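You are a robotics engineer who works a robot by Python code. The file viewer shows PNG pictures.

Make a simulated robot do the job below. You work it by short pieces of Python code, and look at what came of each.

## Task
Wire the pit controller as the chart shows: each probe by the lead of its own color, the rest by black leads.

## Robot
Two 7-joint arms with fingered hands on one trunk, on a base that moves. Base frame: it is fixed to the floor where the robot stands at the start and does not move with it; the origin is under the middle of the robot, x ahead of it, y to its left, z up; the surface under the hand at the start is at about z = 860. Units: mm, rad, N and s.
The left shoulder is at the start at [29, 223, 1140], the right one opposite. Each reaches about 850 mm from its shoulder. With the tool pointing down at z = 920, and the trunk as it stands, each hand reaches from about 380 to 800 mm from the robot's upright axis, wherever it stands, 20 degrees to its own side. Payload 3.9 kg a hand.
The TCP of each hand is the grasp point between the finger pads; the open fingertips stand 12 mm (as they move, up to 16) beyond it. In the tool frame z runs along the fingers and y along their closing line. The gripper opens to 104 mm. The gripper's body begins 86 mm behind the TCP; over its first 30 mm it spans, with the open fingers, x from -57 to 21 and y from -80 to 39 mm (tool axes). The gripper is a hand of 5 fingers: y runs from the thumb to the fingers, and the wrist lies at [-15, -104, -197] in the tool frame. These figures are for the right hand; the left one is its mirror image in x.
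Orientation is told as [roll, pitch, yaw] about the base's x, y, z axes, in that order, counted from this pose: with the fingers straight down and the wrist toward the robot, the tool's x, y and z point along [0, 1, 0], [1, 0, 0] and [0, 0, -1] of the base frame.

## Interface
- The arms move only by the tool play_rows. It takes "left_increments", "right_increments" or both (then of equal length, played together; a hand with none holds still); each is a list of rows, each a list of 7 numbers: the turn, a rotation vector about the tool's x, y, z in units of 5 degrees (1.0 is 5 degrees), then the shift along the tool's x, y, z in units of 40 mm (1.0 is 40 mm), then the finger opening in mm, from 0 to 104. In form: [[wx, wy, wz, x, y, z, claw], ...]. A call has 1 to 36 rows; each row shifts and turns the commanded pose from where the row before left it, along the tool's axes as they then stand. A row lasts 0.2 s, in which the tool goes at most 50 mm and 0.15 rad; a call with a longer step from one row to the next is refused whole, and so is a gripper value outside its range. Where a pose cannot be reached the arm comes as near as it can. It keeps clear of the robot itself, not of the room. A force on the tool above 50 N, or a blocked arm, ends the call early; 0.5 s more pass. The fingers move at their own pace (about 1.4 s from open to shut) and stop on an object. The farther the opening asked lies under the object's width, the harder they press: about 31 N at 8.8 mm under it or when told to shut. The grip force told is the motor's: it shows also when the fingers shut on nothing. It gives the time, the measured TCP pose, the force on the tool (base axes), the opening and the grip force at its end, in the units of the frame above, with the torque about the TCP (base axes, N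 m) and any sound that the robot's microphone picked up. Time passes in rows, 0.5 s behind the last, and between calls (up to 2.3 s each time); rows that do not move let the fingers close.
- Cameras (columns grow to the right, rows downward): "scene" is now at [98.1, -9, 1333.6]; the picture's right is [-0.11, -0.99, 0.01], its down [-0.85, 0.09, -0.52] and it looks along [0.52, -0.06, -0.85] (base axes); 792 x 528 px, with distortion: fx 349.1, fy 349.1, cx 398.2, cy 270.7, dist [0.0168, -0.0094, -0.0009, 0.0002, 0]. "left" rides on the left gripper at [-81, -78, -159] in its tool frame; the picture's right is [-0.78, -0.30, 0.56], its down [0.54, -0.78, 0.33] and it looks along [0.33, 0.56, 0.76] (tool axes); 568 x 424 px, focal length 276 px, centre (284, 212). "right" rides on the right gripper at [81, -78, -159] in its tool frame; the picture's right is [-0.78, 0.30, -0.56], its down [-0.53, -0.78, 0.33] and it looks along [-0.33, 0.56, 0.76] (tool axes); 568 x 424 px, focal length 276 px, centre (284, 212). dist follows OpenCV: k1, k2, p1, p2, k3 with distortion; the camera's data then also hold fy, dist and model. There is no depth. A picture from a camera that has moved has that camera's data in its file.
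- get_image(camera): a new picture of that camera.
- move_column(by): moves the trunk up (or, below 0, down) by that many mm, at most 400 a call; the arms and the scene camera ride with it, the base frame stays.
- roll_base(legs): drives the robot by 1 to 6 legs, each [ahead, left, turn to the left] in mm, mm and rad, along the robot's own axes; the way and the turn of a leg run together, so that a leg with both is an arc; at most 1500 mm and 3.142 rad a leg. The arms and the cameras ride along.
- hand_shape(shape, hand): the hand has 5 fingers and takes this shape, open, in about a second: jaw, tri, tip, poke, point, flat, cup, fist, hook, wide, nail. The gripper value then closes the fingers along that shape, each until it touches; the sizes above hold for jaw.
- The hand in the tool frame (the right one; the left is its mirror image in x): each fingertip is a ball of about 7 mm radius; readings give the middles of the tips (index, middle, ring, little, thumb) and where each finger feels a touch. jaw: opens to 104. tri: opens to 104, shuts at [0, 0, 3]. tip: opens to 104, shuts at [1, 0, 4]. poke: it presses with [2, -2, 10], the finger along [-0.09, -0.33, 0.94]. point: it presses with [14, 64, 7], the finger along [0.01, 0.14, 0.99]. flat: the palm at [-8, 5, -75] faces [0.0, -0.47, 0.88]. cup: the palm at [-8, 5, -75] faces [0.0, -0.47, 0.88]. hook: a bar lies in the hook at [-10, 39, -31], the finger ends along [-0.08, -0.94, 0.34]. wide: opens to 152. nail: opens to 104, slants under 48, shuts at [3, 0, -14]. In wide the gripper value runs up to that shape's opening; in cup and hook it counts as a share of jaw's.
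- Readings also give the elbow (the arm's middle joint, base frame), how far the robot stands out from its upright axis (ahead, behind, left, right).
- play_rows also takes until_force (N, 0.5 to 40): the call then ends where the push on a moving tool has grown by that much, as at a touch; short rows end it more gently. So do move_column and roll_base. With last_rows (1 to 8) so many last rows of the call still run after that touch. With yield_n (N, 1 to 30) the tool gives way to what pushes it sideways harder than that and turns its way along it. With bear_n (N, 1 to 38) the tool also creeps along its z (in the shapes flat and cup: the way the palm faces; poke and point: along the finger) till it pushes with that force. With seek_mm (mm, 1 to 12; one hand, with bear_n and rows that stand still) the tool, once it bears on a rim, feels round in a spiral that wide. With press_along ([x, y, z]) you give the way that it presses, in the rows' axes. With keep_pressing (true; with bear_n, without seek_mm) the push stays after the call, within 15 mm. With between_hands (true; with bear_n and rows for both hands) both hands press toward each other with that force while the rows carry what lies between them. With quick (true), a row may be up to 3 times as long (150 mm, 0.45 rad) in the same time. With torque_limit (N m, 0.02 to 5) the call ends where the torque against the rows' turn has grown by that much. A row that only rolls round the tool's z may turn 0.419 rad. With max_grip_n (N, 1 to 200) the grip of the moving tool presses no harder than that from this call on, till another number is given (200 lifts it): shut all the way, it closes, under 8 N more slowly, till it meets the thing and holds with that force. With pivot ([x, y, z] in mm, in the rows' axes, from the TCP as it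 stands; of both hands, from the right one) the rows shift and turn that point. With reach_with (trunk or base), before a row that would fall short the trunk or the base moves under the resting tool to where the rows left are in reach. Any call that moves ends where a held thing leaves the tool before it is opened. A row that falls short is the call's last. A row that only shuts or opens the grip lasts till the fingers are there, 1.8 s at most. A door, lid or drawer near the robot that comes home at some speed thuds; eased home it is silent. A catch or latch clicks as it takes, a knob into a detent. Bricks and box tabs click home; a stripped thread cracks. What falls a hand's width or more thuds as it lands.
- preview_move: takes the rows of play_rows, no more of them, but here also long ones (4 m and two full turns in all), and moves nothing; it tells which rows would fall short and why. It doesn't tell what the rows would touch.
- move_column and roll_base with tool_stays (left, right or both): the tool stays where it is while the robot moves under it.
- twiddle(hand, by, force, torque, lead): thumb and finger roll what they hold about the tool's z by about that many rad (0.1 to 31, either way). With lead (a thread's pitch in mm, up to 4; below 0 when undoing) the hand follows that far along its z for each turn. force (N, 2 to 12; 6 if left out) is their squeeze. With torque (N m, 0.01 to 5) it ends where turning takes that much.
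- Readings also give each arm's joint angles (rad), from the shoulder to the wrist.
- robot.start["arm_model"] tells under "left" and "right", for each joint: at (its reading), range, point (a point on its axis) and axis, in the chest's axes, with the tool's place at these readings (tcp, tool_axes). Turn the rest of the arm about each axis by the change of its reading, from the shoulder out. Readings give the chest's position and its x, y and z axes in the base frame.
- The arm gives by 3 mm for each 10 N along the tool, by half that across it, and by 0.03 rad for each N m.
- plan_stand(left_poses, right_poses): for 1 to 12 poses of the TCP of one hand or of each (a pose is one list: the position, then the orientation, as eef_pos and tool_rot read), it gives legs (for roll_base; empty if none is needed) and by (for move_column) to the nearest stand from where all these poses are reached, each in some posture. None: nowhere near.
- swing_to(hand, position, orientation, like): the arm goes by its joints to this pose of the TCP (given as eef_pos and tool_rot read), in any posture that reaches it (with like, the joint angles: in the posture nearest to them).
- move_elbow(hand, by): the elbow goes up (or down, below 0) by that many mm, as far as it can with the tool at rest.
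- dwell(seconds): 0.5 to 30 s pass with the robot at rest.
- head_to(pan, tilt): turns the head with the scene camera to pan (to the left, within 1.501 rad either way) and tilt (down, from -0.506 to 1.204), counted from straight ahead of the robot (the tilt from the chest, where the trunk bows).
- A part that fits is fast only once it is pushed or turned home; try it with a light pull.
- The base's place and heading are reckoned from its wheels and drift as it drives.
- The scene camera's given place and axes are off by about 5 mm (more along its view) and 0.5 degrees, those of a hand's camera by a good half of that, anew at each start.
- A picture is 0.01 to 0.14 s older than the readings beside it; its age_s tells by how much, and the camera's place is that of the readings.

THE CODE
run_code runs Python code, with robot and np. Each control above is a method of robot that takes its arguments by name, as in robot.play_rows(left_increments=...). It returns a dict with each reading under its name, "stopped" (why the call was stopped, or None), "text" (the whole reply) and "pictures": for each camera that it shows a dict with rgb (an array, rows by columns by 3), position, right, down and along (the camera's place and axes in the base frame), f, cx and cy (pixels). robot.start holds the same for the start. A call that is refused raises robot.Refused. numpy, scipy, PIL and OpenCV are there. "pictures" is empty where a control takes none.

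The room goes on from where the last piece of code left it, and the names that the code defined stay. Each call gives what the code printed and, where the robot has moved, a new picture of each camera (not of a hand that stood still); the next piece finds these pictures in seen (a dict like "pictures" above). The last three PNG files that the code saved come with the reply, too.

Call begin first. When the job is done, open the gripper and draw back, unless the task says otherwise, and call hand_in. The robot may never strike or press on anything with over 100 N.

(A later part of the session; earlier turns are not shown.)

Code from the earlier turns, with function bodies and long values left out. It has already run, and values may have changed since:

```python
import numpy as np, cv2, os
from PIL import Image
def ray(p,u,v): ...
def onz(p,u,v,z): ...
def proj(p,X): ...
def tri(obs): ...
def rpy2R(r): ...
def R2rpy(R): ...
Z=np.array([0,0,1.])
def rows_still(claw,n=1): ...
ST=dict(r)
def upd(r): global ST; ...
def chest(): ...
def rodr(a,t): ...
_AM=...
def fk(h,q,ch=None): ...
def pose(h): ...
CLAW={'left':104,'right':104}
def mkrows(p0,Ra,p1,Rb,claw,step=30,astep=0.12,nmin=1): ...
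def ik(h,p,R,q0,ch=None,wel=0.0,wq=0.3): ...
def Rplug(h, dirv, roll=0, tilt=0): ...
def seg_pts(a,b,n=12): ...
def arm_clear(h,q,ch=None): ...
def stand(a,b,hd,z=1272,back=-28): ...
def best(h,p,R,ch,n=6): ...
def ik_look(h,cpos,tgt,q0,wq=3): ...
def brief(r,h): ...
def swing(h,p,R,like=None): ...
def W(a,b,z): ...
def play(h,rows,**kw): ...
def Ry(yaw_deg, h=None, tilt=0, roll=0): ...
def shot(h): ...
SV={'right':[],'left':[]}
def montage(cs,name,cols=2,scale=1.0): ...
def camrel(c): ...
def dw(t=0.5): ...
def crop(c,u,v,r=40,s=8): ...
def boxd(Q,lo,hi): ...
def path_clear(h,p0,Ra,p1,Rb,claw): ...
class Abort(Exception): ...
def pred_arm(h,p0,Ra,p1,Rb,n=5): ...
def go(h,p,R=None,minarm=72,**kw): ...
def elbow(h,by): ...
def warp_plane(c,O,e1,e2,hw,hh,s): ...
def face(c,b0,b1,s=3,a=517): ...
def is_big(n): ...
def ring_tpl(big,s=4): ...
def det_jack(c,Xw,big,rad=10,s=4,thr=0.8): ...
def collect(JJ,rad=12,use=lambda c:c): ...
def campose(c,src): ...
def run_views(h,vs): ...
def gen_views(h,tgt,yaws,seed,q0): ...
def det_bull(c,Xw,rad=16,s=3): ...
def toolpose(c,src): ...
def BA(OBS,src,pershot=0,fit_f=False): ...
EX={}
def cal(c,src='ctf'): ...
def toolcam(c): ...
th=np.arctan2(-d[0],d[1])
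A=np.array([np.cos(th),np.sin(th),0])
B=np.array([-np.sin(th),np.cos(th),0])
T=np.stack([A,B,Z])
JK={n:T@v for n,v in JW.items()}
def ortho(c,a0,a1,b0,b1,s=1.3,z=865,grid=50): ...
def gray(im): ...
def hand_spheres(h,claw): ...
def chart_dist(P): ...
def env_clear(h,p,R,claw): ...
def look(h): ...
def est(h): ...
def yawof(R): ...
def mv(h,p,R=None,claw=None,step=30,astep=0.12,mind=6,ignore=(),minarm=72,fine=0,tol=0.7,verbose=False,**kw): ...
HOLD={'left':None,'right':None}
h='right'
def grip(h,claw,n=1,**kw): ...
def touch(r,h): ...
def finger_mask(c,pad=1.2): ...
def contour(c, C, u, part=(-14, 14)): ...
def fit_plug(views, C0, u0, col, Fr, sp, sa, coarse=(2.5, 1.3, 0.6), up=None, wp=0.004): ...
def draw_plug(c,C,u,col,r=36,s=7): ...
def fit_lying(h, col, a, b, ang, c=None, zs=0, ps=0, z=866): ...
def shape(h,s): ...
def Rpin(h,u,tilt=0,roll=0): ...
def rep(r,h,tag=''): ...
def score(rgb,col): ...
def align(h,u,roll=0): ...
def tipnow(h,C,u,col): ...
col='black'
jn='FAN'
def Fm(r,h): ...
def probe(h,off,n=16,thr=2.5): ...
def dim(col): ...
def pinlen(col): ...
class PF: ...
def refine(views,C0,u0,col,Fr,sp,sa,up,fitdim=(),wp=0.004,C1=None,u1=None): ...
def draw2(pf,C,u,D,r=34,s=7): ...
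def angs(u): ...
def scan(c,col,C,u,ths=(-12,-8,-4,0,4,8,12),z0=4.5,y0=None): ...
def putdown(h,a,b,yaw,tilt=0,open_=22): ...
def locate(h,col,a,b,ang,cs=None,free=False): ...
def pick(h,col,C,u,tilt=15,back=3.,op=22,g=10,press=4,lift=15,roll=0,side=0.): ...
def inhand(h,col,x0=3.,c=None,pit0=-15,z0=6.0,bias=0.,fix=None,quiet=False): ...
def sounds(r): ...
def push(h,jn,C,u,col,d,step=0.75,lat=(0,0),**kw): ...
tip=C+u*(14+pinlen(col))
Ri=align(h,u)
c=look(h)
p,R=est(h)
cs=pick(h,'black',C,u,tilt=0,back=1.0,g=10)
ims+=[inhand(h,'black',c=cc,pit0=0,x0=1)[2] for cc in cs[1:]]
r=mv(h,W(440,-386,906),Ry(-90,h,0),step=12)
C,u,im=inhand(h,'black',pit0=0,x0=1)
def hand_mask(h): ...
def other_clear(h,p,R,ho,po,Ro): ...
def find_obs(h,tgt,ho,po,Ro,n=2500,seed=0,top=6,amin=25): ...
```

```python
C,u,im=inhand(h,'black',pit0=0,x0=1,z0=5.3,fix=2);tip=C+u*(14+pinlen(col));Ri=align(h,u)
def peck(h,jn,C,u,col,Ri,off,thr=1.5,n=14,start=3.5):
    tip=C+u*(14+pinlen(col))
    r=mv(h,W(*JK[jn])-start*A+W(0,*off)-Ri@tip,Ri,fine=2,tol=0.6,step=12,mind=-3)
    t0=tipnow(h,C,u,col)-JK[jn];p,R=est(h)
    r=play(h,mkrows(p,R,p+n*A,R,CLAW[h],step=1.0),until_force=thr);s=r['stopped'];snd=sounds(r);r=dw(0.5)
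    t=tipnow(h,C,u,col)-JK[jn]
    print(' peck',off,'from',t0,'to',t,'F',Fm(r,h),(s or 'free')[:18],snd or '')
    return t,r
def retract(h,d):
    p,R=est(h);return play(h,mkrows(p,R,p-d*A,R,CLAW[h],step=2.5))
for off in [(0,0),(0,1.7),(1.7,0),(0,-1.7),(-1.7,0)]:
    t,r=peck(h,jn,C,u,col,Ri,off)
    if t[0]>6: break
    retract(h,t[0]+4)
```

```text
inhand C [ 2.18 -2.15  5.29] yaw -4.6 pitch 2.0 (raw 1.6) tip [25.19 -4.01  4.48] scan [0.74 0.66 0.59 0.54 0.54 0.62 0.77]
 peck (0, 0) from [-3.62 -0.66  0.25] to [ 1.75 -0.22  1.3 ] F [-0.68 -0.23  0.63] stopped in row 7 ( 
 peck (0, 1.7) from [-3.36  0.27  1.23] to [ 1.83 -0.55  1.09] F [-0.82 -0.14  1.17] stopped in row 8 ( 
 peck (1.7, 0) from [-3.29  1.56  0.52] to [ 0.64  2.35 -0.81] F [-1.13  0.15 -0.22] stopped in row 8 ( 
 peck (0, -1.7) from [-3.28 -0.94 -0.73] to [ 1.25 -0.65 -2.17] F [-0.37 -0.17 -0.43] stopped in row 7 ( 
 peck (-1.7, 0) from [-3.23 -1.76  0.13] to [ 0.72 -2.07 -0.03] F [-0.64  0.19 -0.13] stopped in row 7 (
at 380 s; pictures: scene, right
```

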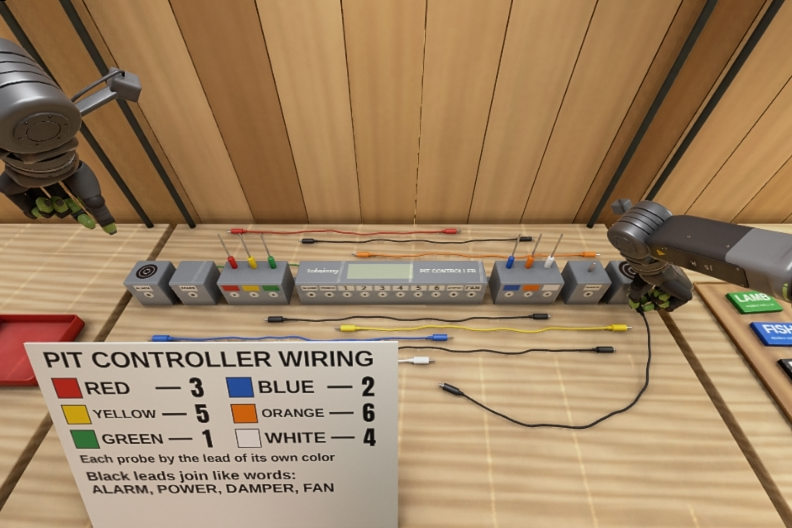

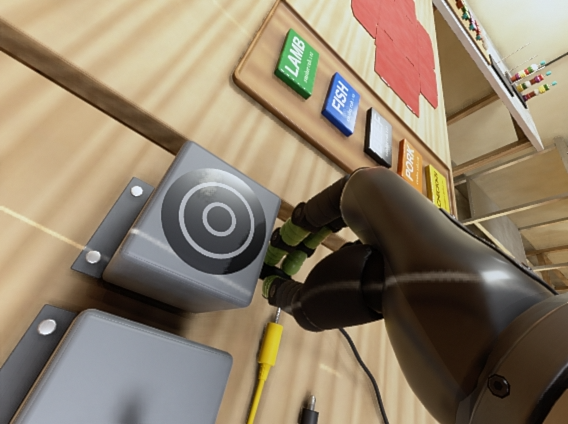

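```python
for off in [(0,3),(0,4.5),(1.5,3.5),(-1.5,3.5)]:
    t,r=peck(h,jn,C,u,col,Ri,off,thr=2.0)
    if t[0]>6: break
    retract(h,t[0]+4)
```

```text
peck (0, 3) from [-4.04 -0.28  3.22] to [ 1.33 -1.09  2.41] F [-0.13 -0.03  0.27] stopped in row 9 ( 
 peck (0, 4.5) from [-3.1   0.4   4.27] to [9.94 1.19 4.22] F [-1.47  0.15  0.01] stopped in row 14
at 391 s; pictures: scene, right
```

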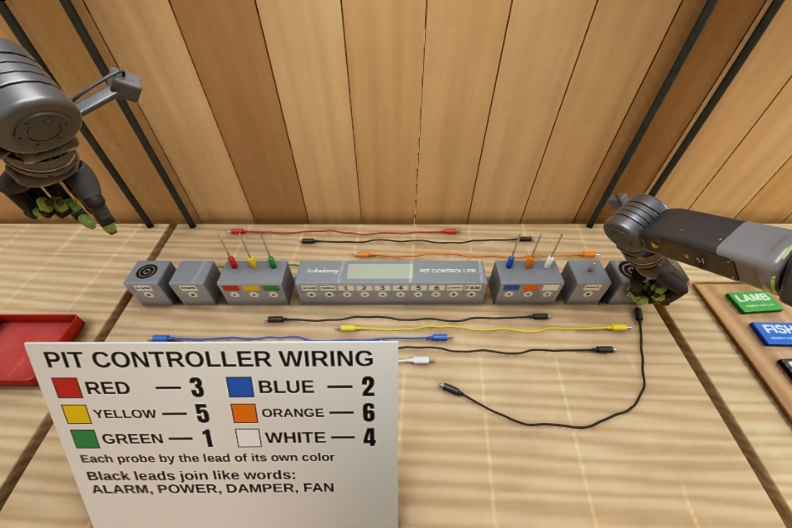

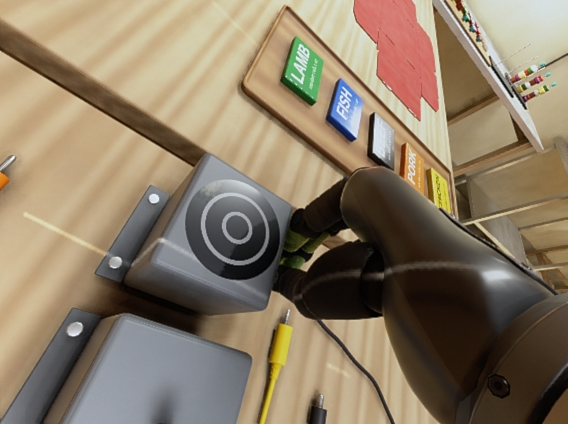

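```python
rep(r,h)
p,R=est(h);r=mv(h,p-45*A+20*Z,R,step=10);rep(r,h);HOLD[h]=None
r=grip(h,24,2)
r=mv(h,W(440,-386,930),Ry(-90,h,20))
c=look(h);Image.fromarray(crop(c,215,260,70,6)).save('a.png')
```

```text
z 909.9 w 0.1 g 9.8 F [-1.47  0.15  0.01] tips [[8.1, 3.1, 3.8], [-8.7, 4.0, 2.8], [-0.3, -3.1, 3.0]] touch [[16.9, 14.5, -25.3], None, None, None, None] 
 z 928.7 w 0.1 g 10.0 F [ 0.85 -0.02  0.3 ] tips [[8.1, 3.1, 3.8], [-8.7, 4.0, 2.8], [-0.3, -3.1, 3.0]] touch None
at 395 s; pictures: scene, right, a.png
```

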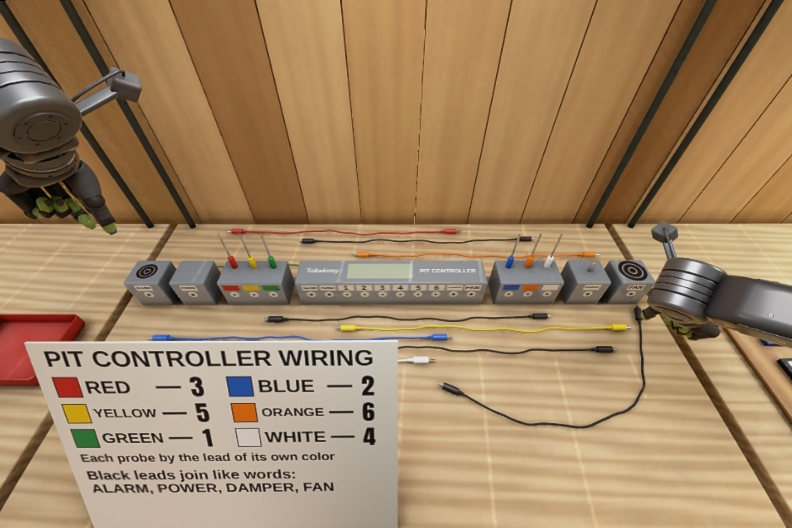

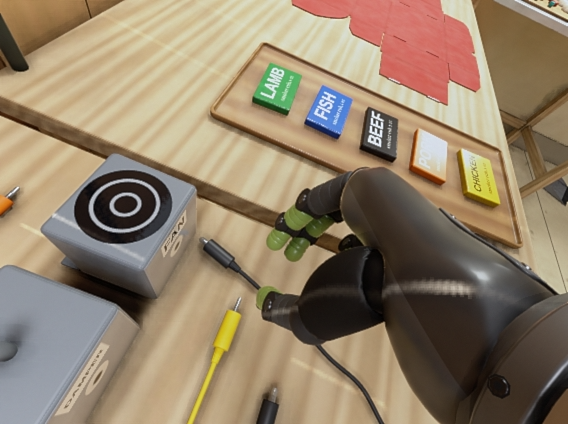

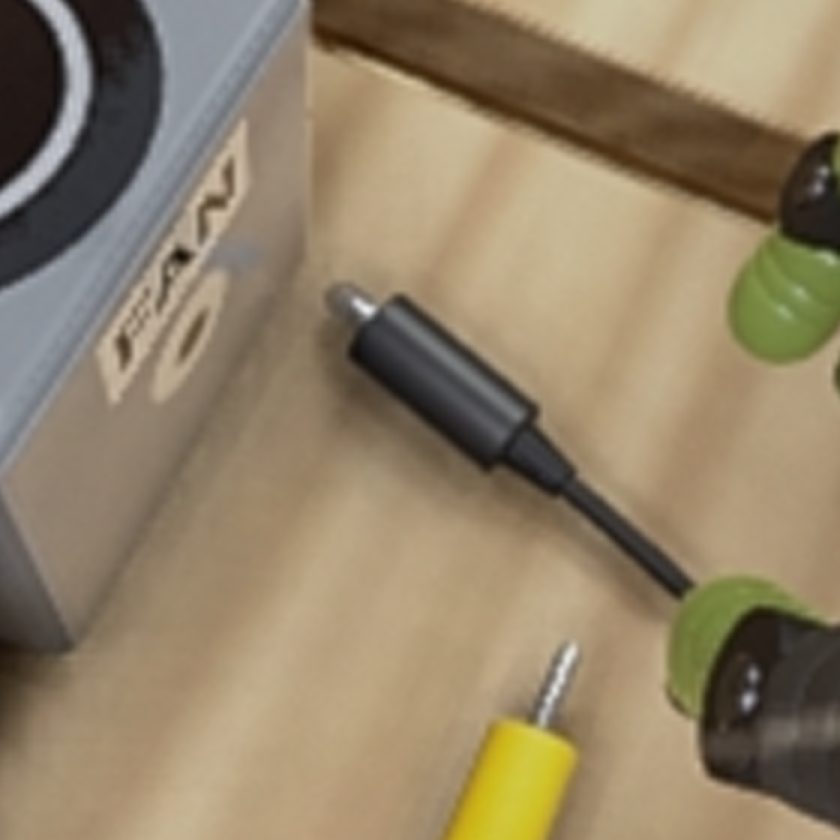

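```python
a_,b_=T@onz(c,218,254,866),T@onz(c,201,240,866)
C,u,ims=locate(h,'black',a_[0],a_[1],np.degrees(np.arctan2(*(b_-a_)[1::-1])))
PLG=(C,u)
r=mv(h,W(400,-200,1100),Ry(-90,h,0))
shape(h,'nail');grip(h,12,2)
r=mv(h,W(450,-20,1270),Ry(-90,h,-10))
r=upd(robot.head_to(pan=-0.3,tilt=0.4))
c=shot('scene');p,R=est(h)
im=warp_plane(c,p+R@[0,0,-40],R[:,1],R[:,2],80,70,5).copy()
for y in range(-80,81,10):
    for z in range(-110,31,10): cv2.circle(im,(int((y+80)*5),int((z+110)*5)),3 if y==0 or z==0 else 1,(255,0,255),-1)
Image.fromarray(im).save('b.png');print(R.T@(c['position']-p),ST['right_fingertips'])
r=upd(robot.head_to(pan=0,tilt=0.85))
```

```text
plug [ 487.72 -406.34  866.  ] ang -18.3 pitch 0.0 q 0.44
 refined [ 487.64 -406.3   866.  ] ang -18.0 pitch 0.0 q 0.28
[-405.75  -96.41 -180.25] [[2.5, 12.8, -14.9], [-9.0, -2.6, -46.9], [-25.3, -7.6, -55.9], [-35.9, -7.2, -61.9], [2.3, -14.3, -15.6]]
at 406 s; pictures: scene, right, b.png
```

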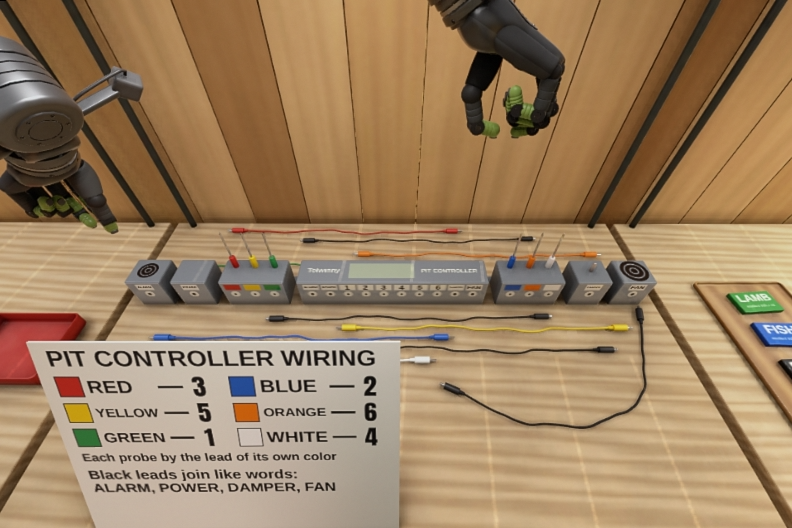

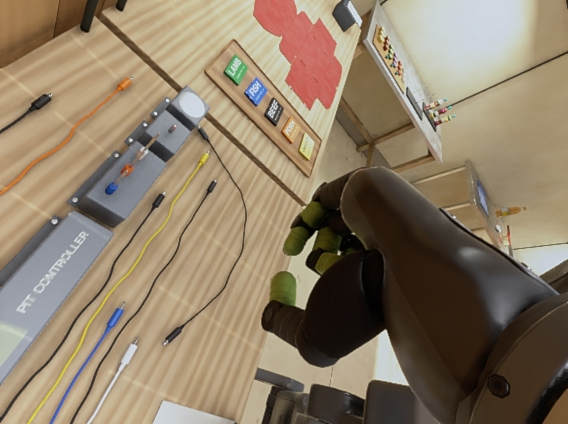

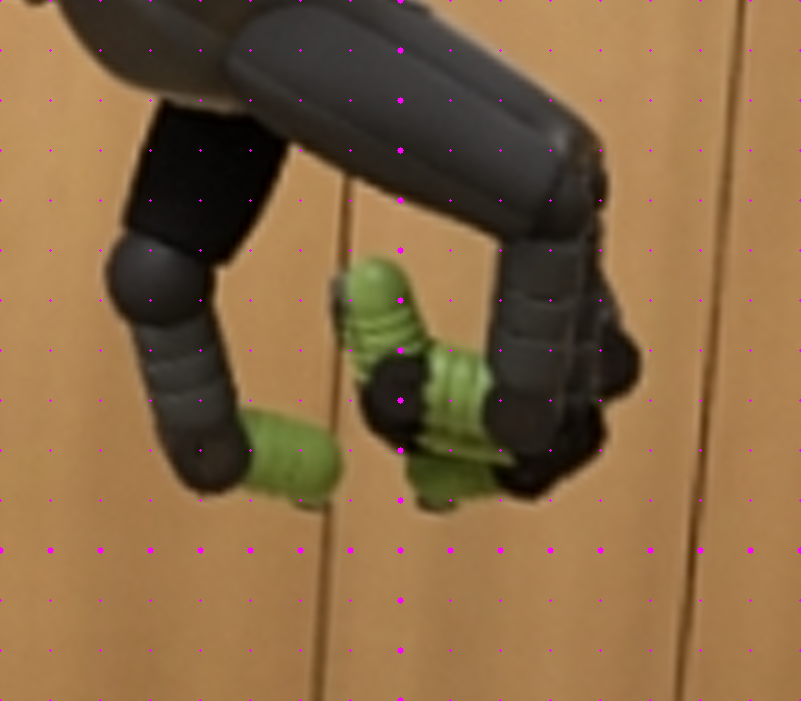

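```python
C,u=PLG;Rg=Rpin(h,u,0);tgt=C-4*u;pg=tgt-Rg@np.array([2.5,-0.5,-14.5]);pg[2]=866
r=mv(h,W(400,-250,1050),Ry(-100,h,0),claw=22)
r=mv(h,pg+60*Z-25*A,Rg);r=mv(h,pg+10*Z,Rg,mind=-8,step=12);r=mv(h,pg,Rg,fine=2,mind=-20,step=10)
ims=[crop(look(h),280,255,40,5)]
p,R=est(h);r=play(h,mkrows(p,R,p-16*Z,R,22,step=1.5),until_force=2.5);rep(r,h,'touch')
r=play(h,rows_still(22,3),bear_n=3);rep(r,h,'bear');ims.append(crop(look(h),280,255,40,5))
CLAW[h]=0;r=play(h,rows_still(0,3),bear_n=3,max_grip_n=5);rep(r,h,'shut');ims.append(crop(look(h),280,255,40,5))
HOLD[h]='black'
p,R=est(h);r=play(h,mkrows(p,R,p+16*Z,R,0,step=8)+rows_still(0,2));rep(r,h,'lift');ims.append(crop(look(h),280,255,40,5))
montage(ims,'a.png',4)
```

```text
touch z 852.4 w 22.2 g 0.2 F [ 0.67 -0.08  1.5 ] tips [[1.9, 17.8, -14.4], [-9.0, -2.6, -46.9], [1.4, -19.1, -14.3]] touch [[5.9, 14.1, -6.7], None, None, None, None] stopped in row 11 (right hand): the force on the tool changed by as much as was asked; the commanded pose now lies on the row's line, as far along as the tool got
bear z 852.3 w 21.6 g 0.2 F [0.42 0.14 2.55] tips [[3.4, 18.1, -13.5], [-9.0, -2.6, -46.9], [1.4, -19.1, -14.3]] touch [[6.4, 14.5, -7.1], None, None, None, [1.4, -19.3, -6.8]] 
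shut z 852.5 w 10.1 g 4.7 F [-0.26 -0.59  2.52] tips [[3.9, 10.6, -15.0], [-8.7, -3.5, -48.6], [3.2, -13.3, -16.7]] touch [[4.8, 8.2, -11.9], None, None, None, [2.6, -7.8, -16.2]] 
lift z 867.4 w 6.8 g 4.9 F [ 0.21  0.01 -0.01] tips [[4.3, 9.7, -13.9], [-9.1, -2.7, -57.3], [3.2, -13.4, -15.0]] touch [[2.7, 5.4, -13.9], None, None, None, [3.1, -6.8, -15.7]]
at 421 s; pictures: scene, right, a.png
```

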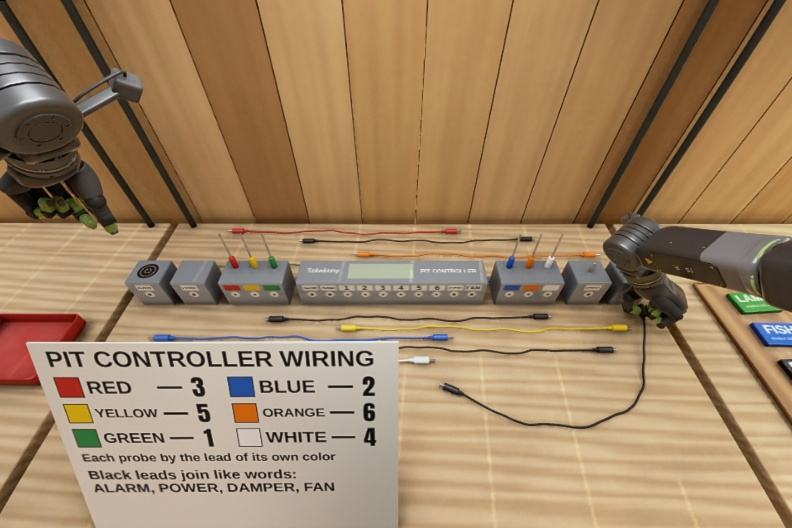

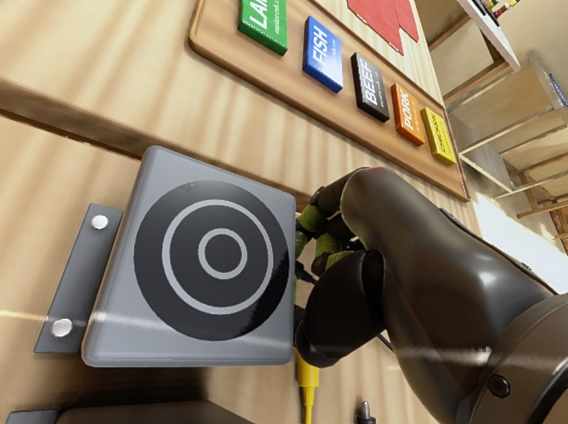

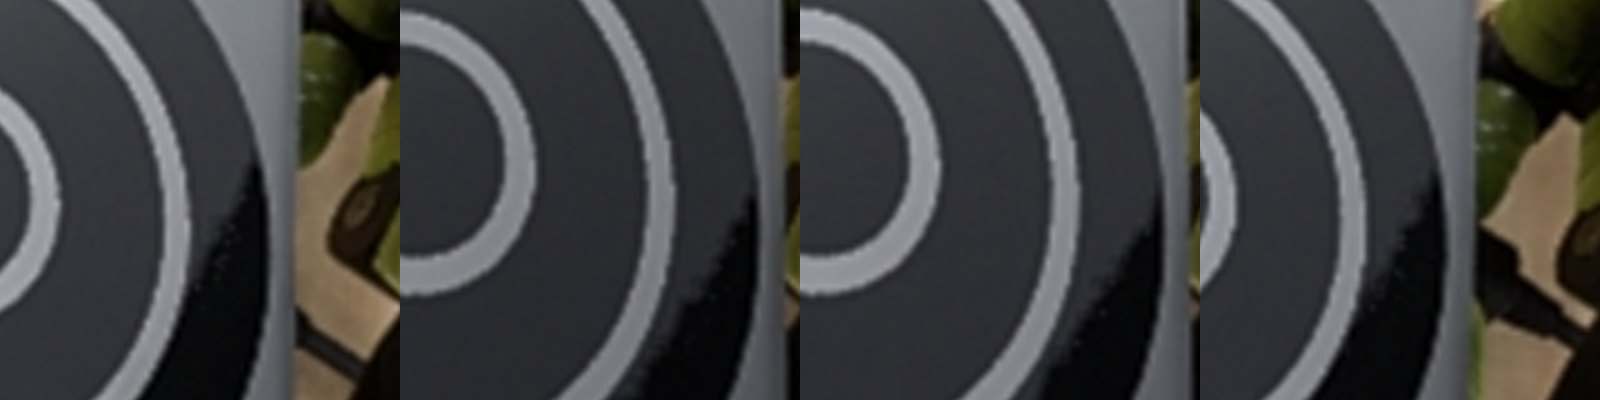

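```python
def finger_mask(c,pad=1.2):
    t=toolcam(c);tp=c['tips'];sg=1 if c['hand']=='right' else -1;M=np.zeros(c['rgb'].shape[:2],np.uint8)
    if tp[0][2]<-8:
        chains=[[(tp[0],7),(tp[0]+[1*sg,18,-3],7.5),(tp[0]+[4*sg,36,-24],9)],[(tp[4],7.5),(tp[4]+[0,-22,-2],9),(tp[4]+[0,-32,-38],13),(np.array([0,-38,-80.]),20)]]
    else:
        chains=[[(tp[0],7),(tp[0]+[0,15,-8],7.5),(tp[0]+[2*sg,29,-32],9)],[(tp[4],7.5),(tp[4]+[0,-11,-20],10.5),(tp[4]+[0,-22,-53],14),(np.array([0,-32,-80.]),20)]]
        if tp[1][2]>-20: chains.append([(tp[1],7),(tp[1]+[0,15,-8],7.5),(tp[1]+[0,29,-32],9)])
    for ch in chains:
        for (a,ra),(b,rb) in zip(ch[:-1],ch[1:]):
            for k in np.linspace(0,1,8):
                X=a+(b-a)*k;uv=proj(t,X);d=(X-t['position'])@t['along']
                cv2.circle(M,(int(uv[0]*8),int(uv[1]*8)),int(((ra+(rb-ra)*k)*276.3/d+pad)*8),1,-1,shift=3)
    return M
p,R=est(h);r=mv(h,p+20*Z-15*A,R,step=8,mind=-20);r=mv(h,W(430,-390,886),Ry(-90,h),step=10);rep(r,h)
ims=[inhand(h,'black',pit0=0,x0=7,z0=-14.3)[2]]
r=grip(h,0,3,max_grip_n=12);rep(r,h);ims.append(inhand(h,'black',pit0=0,x0=7,z0=-14.3)[2])
for k in range(2):
    r=dw(12);rep(r,h);ims.append(inhand(h,'black',pit0=0,x0=7,z0=-14.3)[2])
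montage(ims,'a.png',4)
```

```text
z 886.5 w 6.7 g 5.2 F [ 0.46 -0.69 -0.2 ] tips [[4.0, 8.8, -14.2], [-9.1, -2.7, -57.3], [3.2, -13.4, -15.0]] touch [[4.1, 4.0, -13.5], None, None, None, [3.4, -7.4, -15.0]] 
inhand C [  7.72  -2.63 -14.6 ] yaw -3.2 pitch 2.9 (raw 2.9) tip [ 30.75  -3.91 -15.77] scan [0.76 0.69 0.59 0.54 0.56 0.68 0.89]
 z 886.2 w 7.3 g 12.2 F [ 0.09 -0.05 -0.34] tips [[4.0, 8.8, -14.2], [-9.2, -2.1, -57.4], [3.2, -13.4, -15.0]] touch [[4.1, 4.4, -13.8], None, None, None, [3.1, -8.4, -14.8]] 
inhand C [  7.66  -2.4  -14.73] yaw -3.2 pitch 3.0 (raw 3.0) tip [ 30.69  -3.7  -15.95] scan [0.79 0.71 0.63 0.58 0.62 0.75 0.96]
 z 886.3 w 6.6 g 12.1 F [ 0.02 -0.   -0.09] tips [[4.9, 8.9, -14.5], [-9.2, -2.1, -57.4], [2.1, -12.7, -15.6]] touch [[3.9, 5.3, -15.2], None, None, None, [3.5, -7.8, -15.2]] 
inhand C [  7.48  -2.4  -14.66] yaw -6.2 pitch 2.7 (raw 2.7) tip [ 30.42  -4.87 -15.77] scan [0.75 0.66 0.57 0.52 0.57 0.73 0.98]
 z 886.3 w 6.6 g 11.6 F [ 0.1   0.02 -0.12] tips [[4.9, 8.9, -14.5], [-9.2, -2.1, -57.4], [4.0, -13.7, -15.3]] touch [[4.6, 4.9, -14.0], None, None, None, [4.1, -6.9, -14.0]] 
inhand C [  8.3   -2.32 -14.79] yaw -1.9 pitch 3.1 (raw 3.1) tip [ 31.35  -3.1  -16.04] scan [0.71 0.63 0.56 0.52 0.56 0.67 0.87]
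at 449 s; pictures: scene, right, a.png
```

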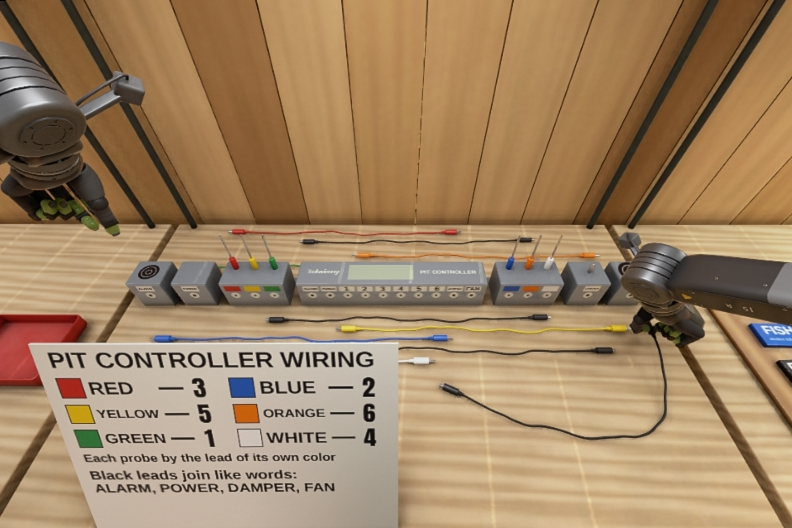

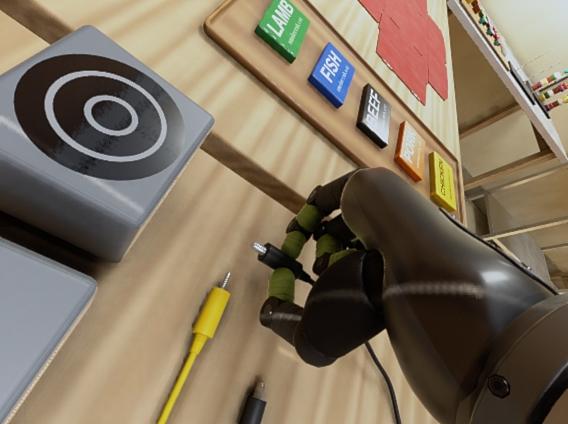

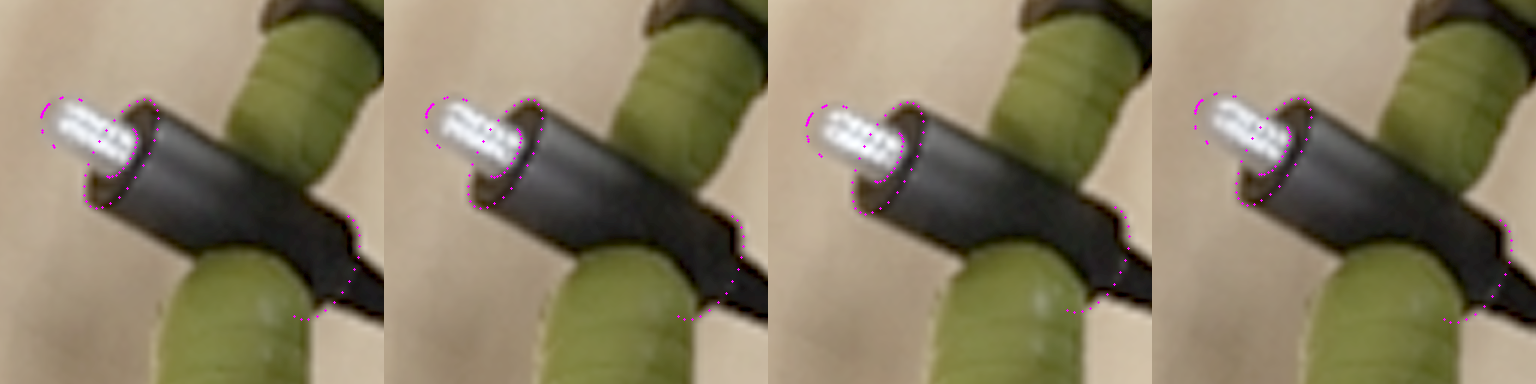

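```python
r=grip(h,0,5,max_grip_n=8);rep(r,h)
C,u,im=inhand(h,'black',pit0=0,x0=7,z0=-14.5);Ri=align(h,u)
_hs=hand_spheres
def hand_spheres(h,claw):
    if ST[h+'_shape']!='nail': return _hs(h,claw)
    w=claw/2+7;sg=1 if h=='right' else -1;e=max(0,claw-12)/2
    S=[(3,w,-14.5,7),(3,-w,-15,7.5),(5,30+e*.8,-17,7.5),(3,-35-e*.8,-17,8),(10,45+e*.5,-36,8),(12,38,-60,11),(12,33,-80,12),(0,-45-e*.5,-53,11),(0,-36-e*.3,-78,17),
       (-9,36,-27,9),(-9,8,-25,8),(-27,30,-30,10),(-27,3,-31,9),(-45,28,-35,10),(-42,3,-38,9),(-45,33,-78,13),(-17,5,-95,38),(-15,-30,-115,40),(-15,-60,-145,42),(-15,-104,-197,62),(87,-88,-173,32),(45,-90,-170,18)]
    S=np.array(S,float);S[:,0]*=sg;return S
t,r=peck(h,jn,C,u,col,Ri,(0,0),thr=2.0)
for k in range(3):
    r=push(h,jn,C,u,col,2,1)
    if Fm(r,h)[0]<-5: break
rep(r,h)
```

```text
z 886.3 w 6.4 g 8.8 F [-0.14  0.03 -0.03] tips [[3.6, 9.2, -14.0], [-9.2, -2.1, -57.4], [4.0, -13.7, -15.3]] touch [[4.0, 3.4, -13.9], None, None, None, [3.4, -8.6, -15.1]] 
inhand C [  8.08  -2.28 -14.69] yaw 1.4 pitch 3.2 (raw 3.2) tip [ 31.14  -1.72 -15.99] scan [0.77 0.71 0.64 0.59 0.61 0.71 0.89]
 peck (0, 0) from [-3.4  -0.74  0.21] to [ 1.63 -0.51 -1.65] F [-2.09  0.03  0.09] stopped in row 9 ( 
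  tip [ 2.65 -1.45 -0.97] F [-3.71 -0.61 -0.08] w 6.4 g 8.3  
  tip [ 2.81 -1.36 -1.03] F [-6.69 -0.02  0.37] w 6.3 g 7.9  
 z 884.5 w 6.3 g 7.9 F [-6.69 -0.02  0.37] tips [[3.6, 9.2, -14.0], [-9.2, -2.1, -57.4], [1.9, -12.3, -15.6]] touch [[3.3, 3.4, -14.7], None, None, None, [2.0, -8.7, -15.7]]
at 458 s; pictures: scene, right
```

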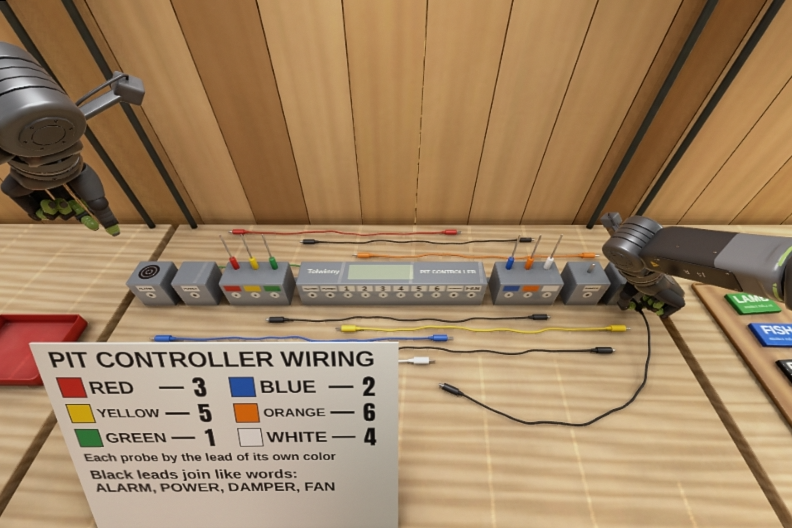

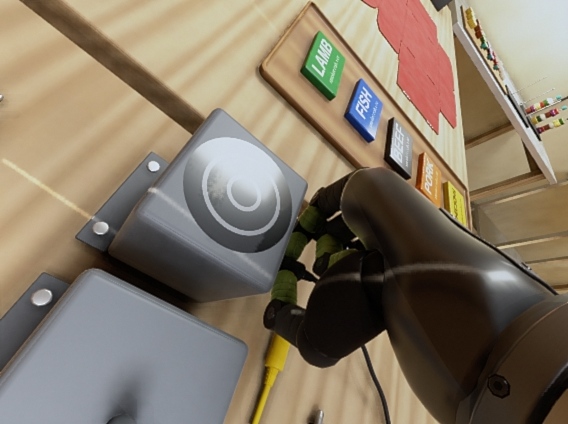

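```python
r=retract(h,3)
p,R=est(h);al=[float(x) for x in R.T@A]
r=play(h,rows_still(0,6),bear_n=10,seek_mm=4,press_along=al,max_grip_n=15)
print([l for l in r['text'].split('\n') if not l.startswith(('left','chest','trunk','robot','stands','head'))])
print(tipnow(h,C,u,col)-JK[jn]);rep(r,h)
c=look(h);sc=shot('scene');uv=proj(sc,W(*JK[jn]))
montage([crop(c,290,265,30,10),crop(sc,uv[0],uv[1],30,10)],'a.png')
```

```text
['time_s: 473.9', 'right_eef_pos: [335.2, -529.4, 887.7]', 'right_tool_rot: [0.003, 0.017, -1.893]', 'right_ft_force: [-5.8, 2.9, -0.4]', 'right_mean force: [-5.24, 1.6, 0.26]', 'right_ft_torque: [-0.06, -0.05, 0.03]', 'right_gripper_width: 5.4', 'right_grasp_force: 14.9', 'right_shape: nail', 'right_fingertips: [[3.6, 9.2, -14.0], [-9.2, -2.1, -57.4], [-25.3, -3.0, -65.9], [-36.6, -4.4, -69.8], [4.0, -12.9, -15.5]]', 'right_touch: [[4.2, 4.7, -13.5], -, -, -, [3.8, -7.9, -14.9]]', 'right_joint angles: [1.487, 0.881, -2.079, 1.267, -2.058, 1.299, -0.977]', 'right_elbow: [94.3, -412.2, 1246.9]', "right joints allow a turn about the tool's z of: [0.873, -1.396]", 'the right tool went since the first touch: [6.0, -0.8, 3.8]', 'stopped in row 6 (right hand): it sank and bears again, or is held from two sides; the commanded pose is now the measured one']
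[ 6.97 -0.45  4.07]
 z 887.7 w 5.4 g 14.9 F [-5.47 -0.24  0.26] tips [[3.6, 9.2, -14.0], [-9.2, -2.1, -57.4], [4.0, -12.9, -15.5]] touch [[4.2, 4.7, -13.5], None, None, None, [3.8, -7.9, -14.9]] stopped in row 6 (right hand): it sank and bears again, or is held from two sides; the commanded pose is now the measured one
at 474 s; pictures: scene, right, a.png
```

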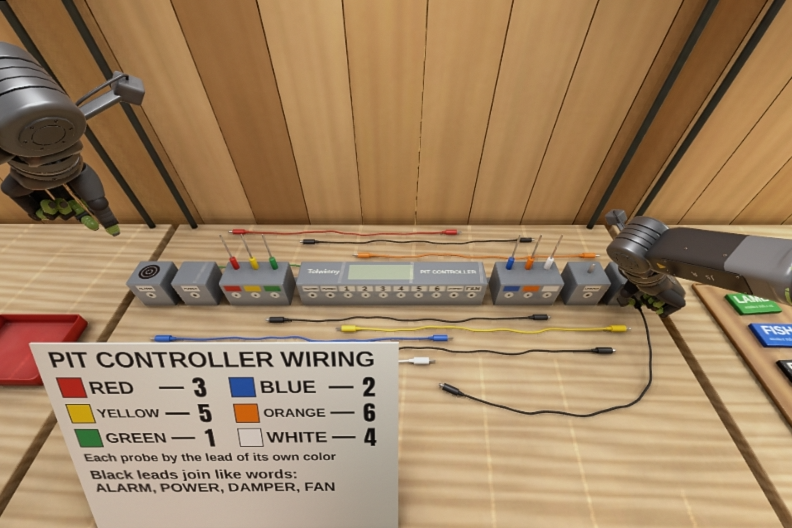

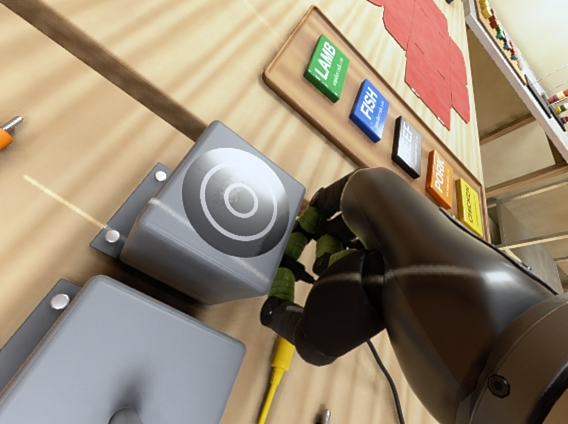

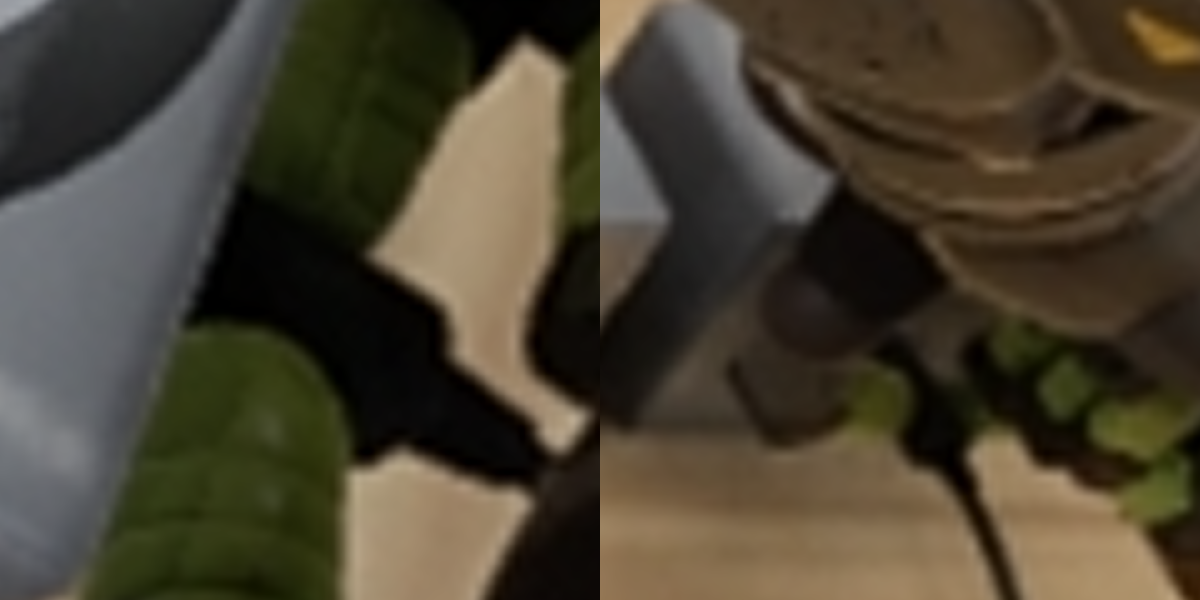

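```python
for k in range(7):
    r=push(h,jn,C,u,col,1.5,0.75)
    if Fm(r,h)[0]<-15 or sounds(r): break
rep(r,h)
c=look(h);sc=shot('scene');uv=proj(sc,W(*JK[jn]))
montage([crop(c,290,265,30,10),crop(sc,uv[0],uv[1],30,10)],'a.png')
```

```text
tip [ 7.15 -0.73  4.  ] F [-6.29  1.35 -0.04] w 5.4 g 14.9  
  tip [ 8.13 -1.02  4.03] F [-7.88  0.61  0.44] w 5.4 g 15.1  
  tip [ 8.8  -1.38  3.91] F [-10.14   0.09   0.59] w 5.4 g 14.6  
  tip [ 9.18 -0.59  4.05] F [-11.96   0.43   0.42] w 5.4 g 14.8  
  tip [11.88 -1.34  3.28] F [-10.93   0.64   0.4 ] w 5.4 g 15.0  ['heard: snap']
 z 887.3 w 5.4 g 15.0 F [-10.93   0.64   0.4 ] tips [[4.5, 9.3, -14.2], [-9.2, -2.1, -57.4], [2.0, -12.1, -14.4]] touch [[3.5, 5.0, -13.9], None, None, None, [1.4, -6.7, -15.6]]
at 480 s; pictures: scene, right, a.png
```

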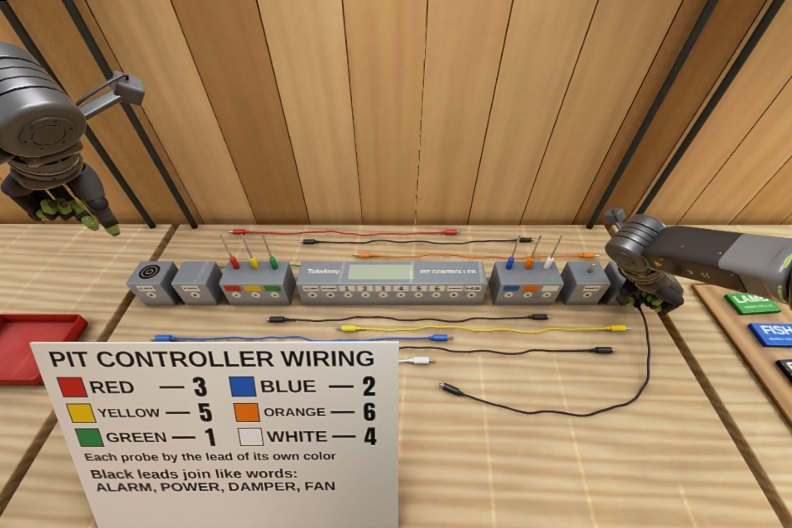

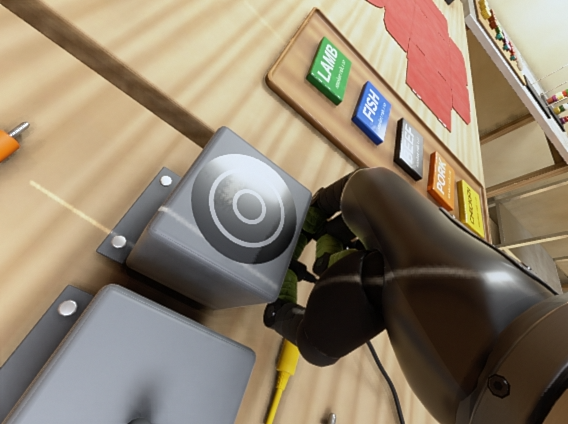

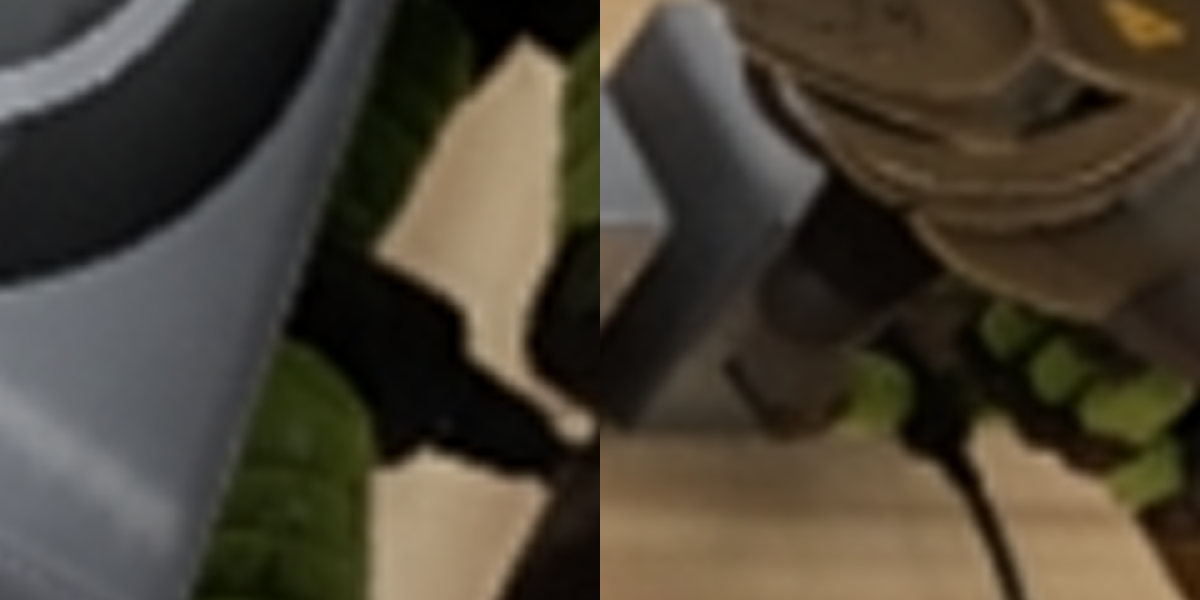

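```python
r=push(h,jn,C,u,col,1.0,0.5)
for k in range(8):
    r=push(h,jn,C,u,col,-2,1)
    if Fm(r,h)[0]>2.0: break
r=push(h,jn,C,u,col,1.5,1)
p,R=est(h);print('pinch',T@(p+R@np.array([3.4,-2,-14.6])),'R',np.degrees(R2rpy(R)-[0,0,th]))
r=grip(h,20,2);HOLD[h]=None;rep(r,h)
p,R=est(h);r=mv(h,p+25*Z-6*A,R,step=8,mind=-20)
shape_before=ST[h+'_shape']
vs=[]
for P_,R_1 in [(W(440,-400,950),Ry(-70,h,25)),(W(450,-450,930),Ry(-20,h,0)),(W(440,-470,900),Ry(-30,h,10,-15)),(W(420,-370,930),Ry(-120,h,30))]:
    try:
        mv(h,P_,R_1);dw(0.5);vs.append(look(h))
    except Abort as e: print(e)
Cs,us,D,q,pf=refine(vs,W(502,-385.6,901),A,'black',T.T,[9,9,9],[10,10],Z);print(T@Cs,T@us,q)
montage([draw2(p_,Cs,us,D,34,6) for p_ in pf],'a.png',4)
```

```text
tip [12.27 -1.12  3.46] F [-10.21   0.76   0.14] w 5.4 g 15.2  
  tip [11.7  -1.19  3.3 ] F [-8.23 -0.    0.49] w 5.4 g 15.8  
  tip [11.19 -0.1   3.9 ] F [-4.11 -0.15 -0.12] w 5.4 g 15.1  
  tip [10.94 -0.06  4.07] F [-1.96  0.02 -0.29] w 5.6 g 14.3  
  tip [10.73 -0.31  4.26] F [ 1.    0.07 -1.41] w 5.6 g 14.8  
  tip [8.38 0.57 5.08] F [ 5.74  0.57 -1.08] w 5.6 g 15.3  
  tip [8.82 0.19 5.15] F [ 4.31  0.84 -1.56] w 5.4 g 15.2  
pinch [ 497.   -385.59  903.82] R [  0.08   0.92 -88.94]
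 z 888.6 w 21.4 g 0.1 F [ 0.48  0.02 -0.14] tips [[2.9, 17.7, -14.2], [-8.3, -4.4, -48.7], [2.8, -18.6, -15.1]] touch None 
right hand would fall short: row 3, 4, 5, 6, 7, 8, 9, 10, 11, 12, 13 (row 3: joint 5 at its end (1 is at the shoulder); short by 7.0 mm and 0.087 rad; another posture of the arm reaches the last pose; with reach_with the robot looks for a place from which the rows are in reach)
right fingertips at the last pose, as now bent (base frame): [[257.0, -497.0, 943.0], [256.0, -462.0, 967.0], [247.0, -44
[ 501.28 -386.18  900.32] [1.   0.01 0.  ] 0.39830384047213957
at 501 s; pictures: scene, right, a.png
```

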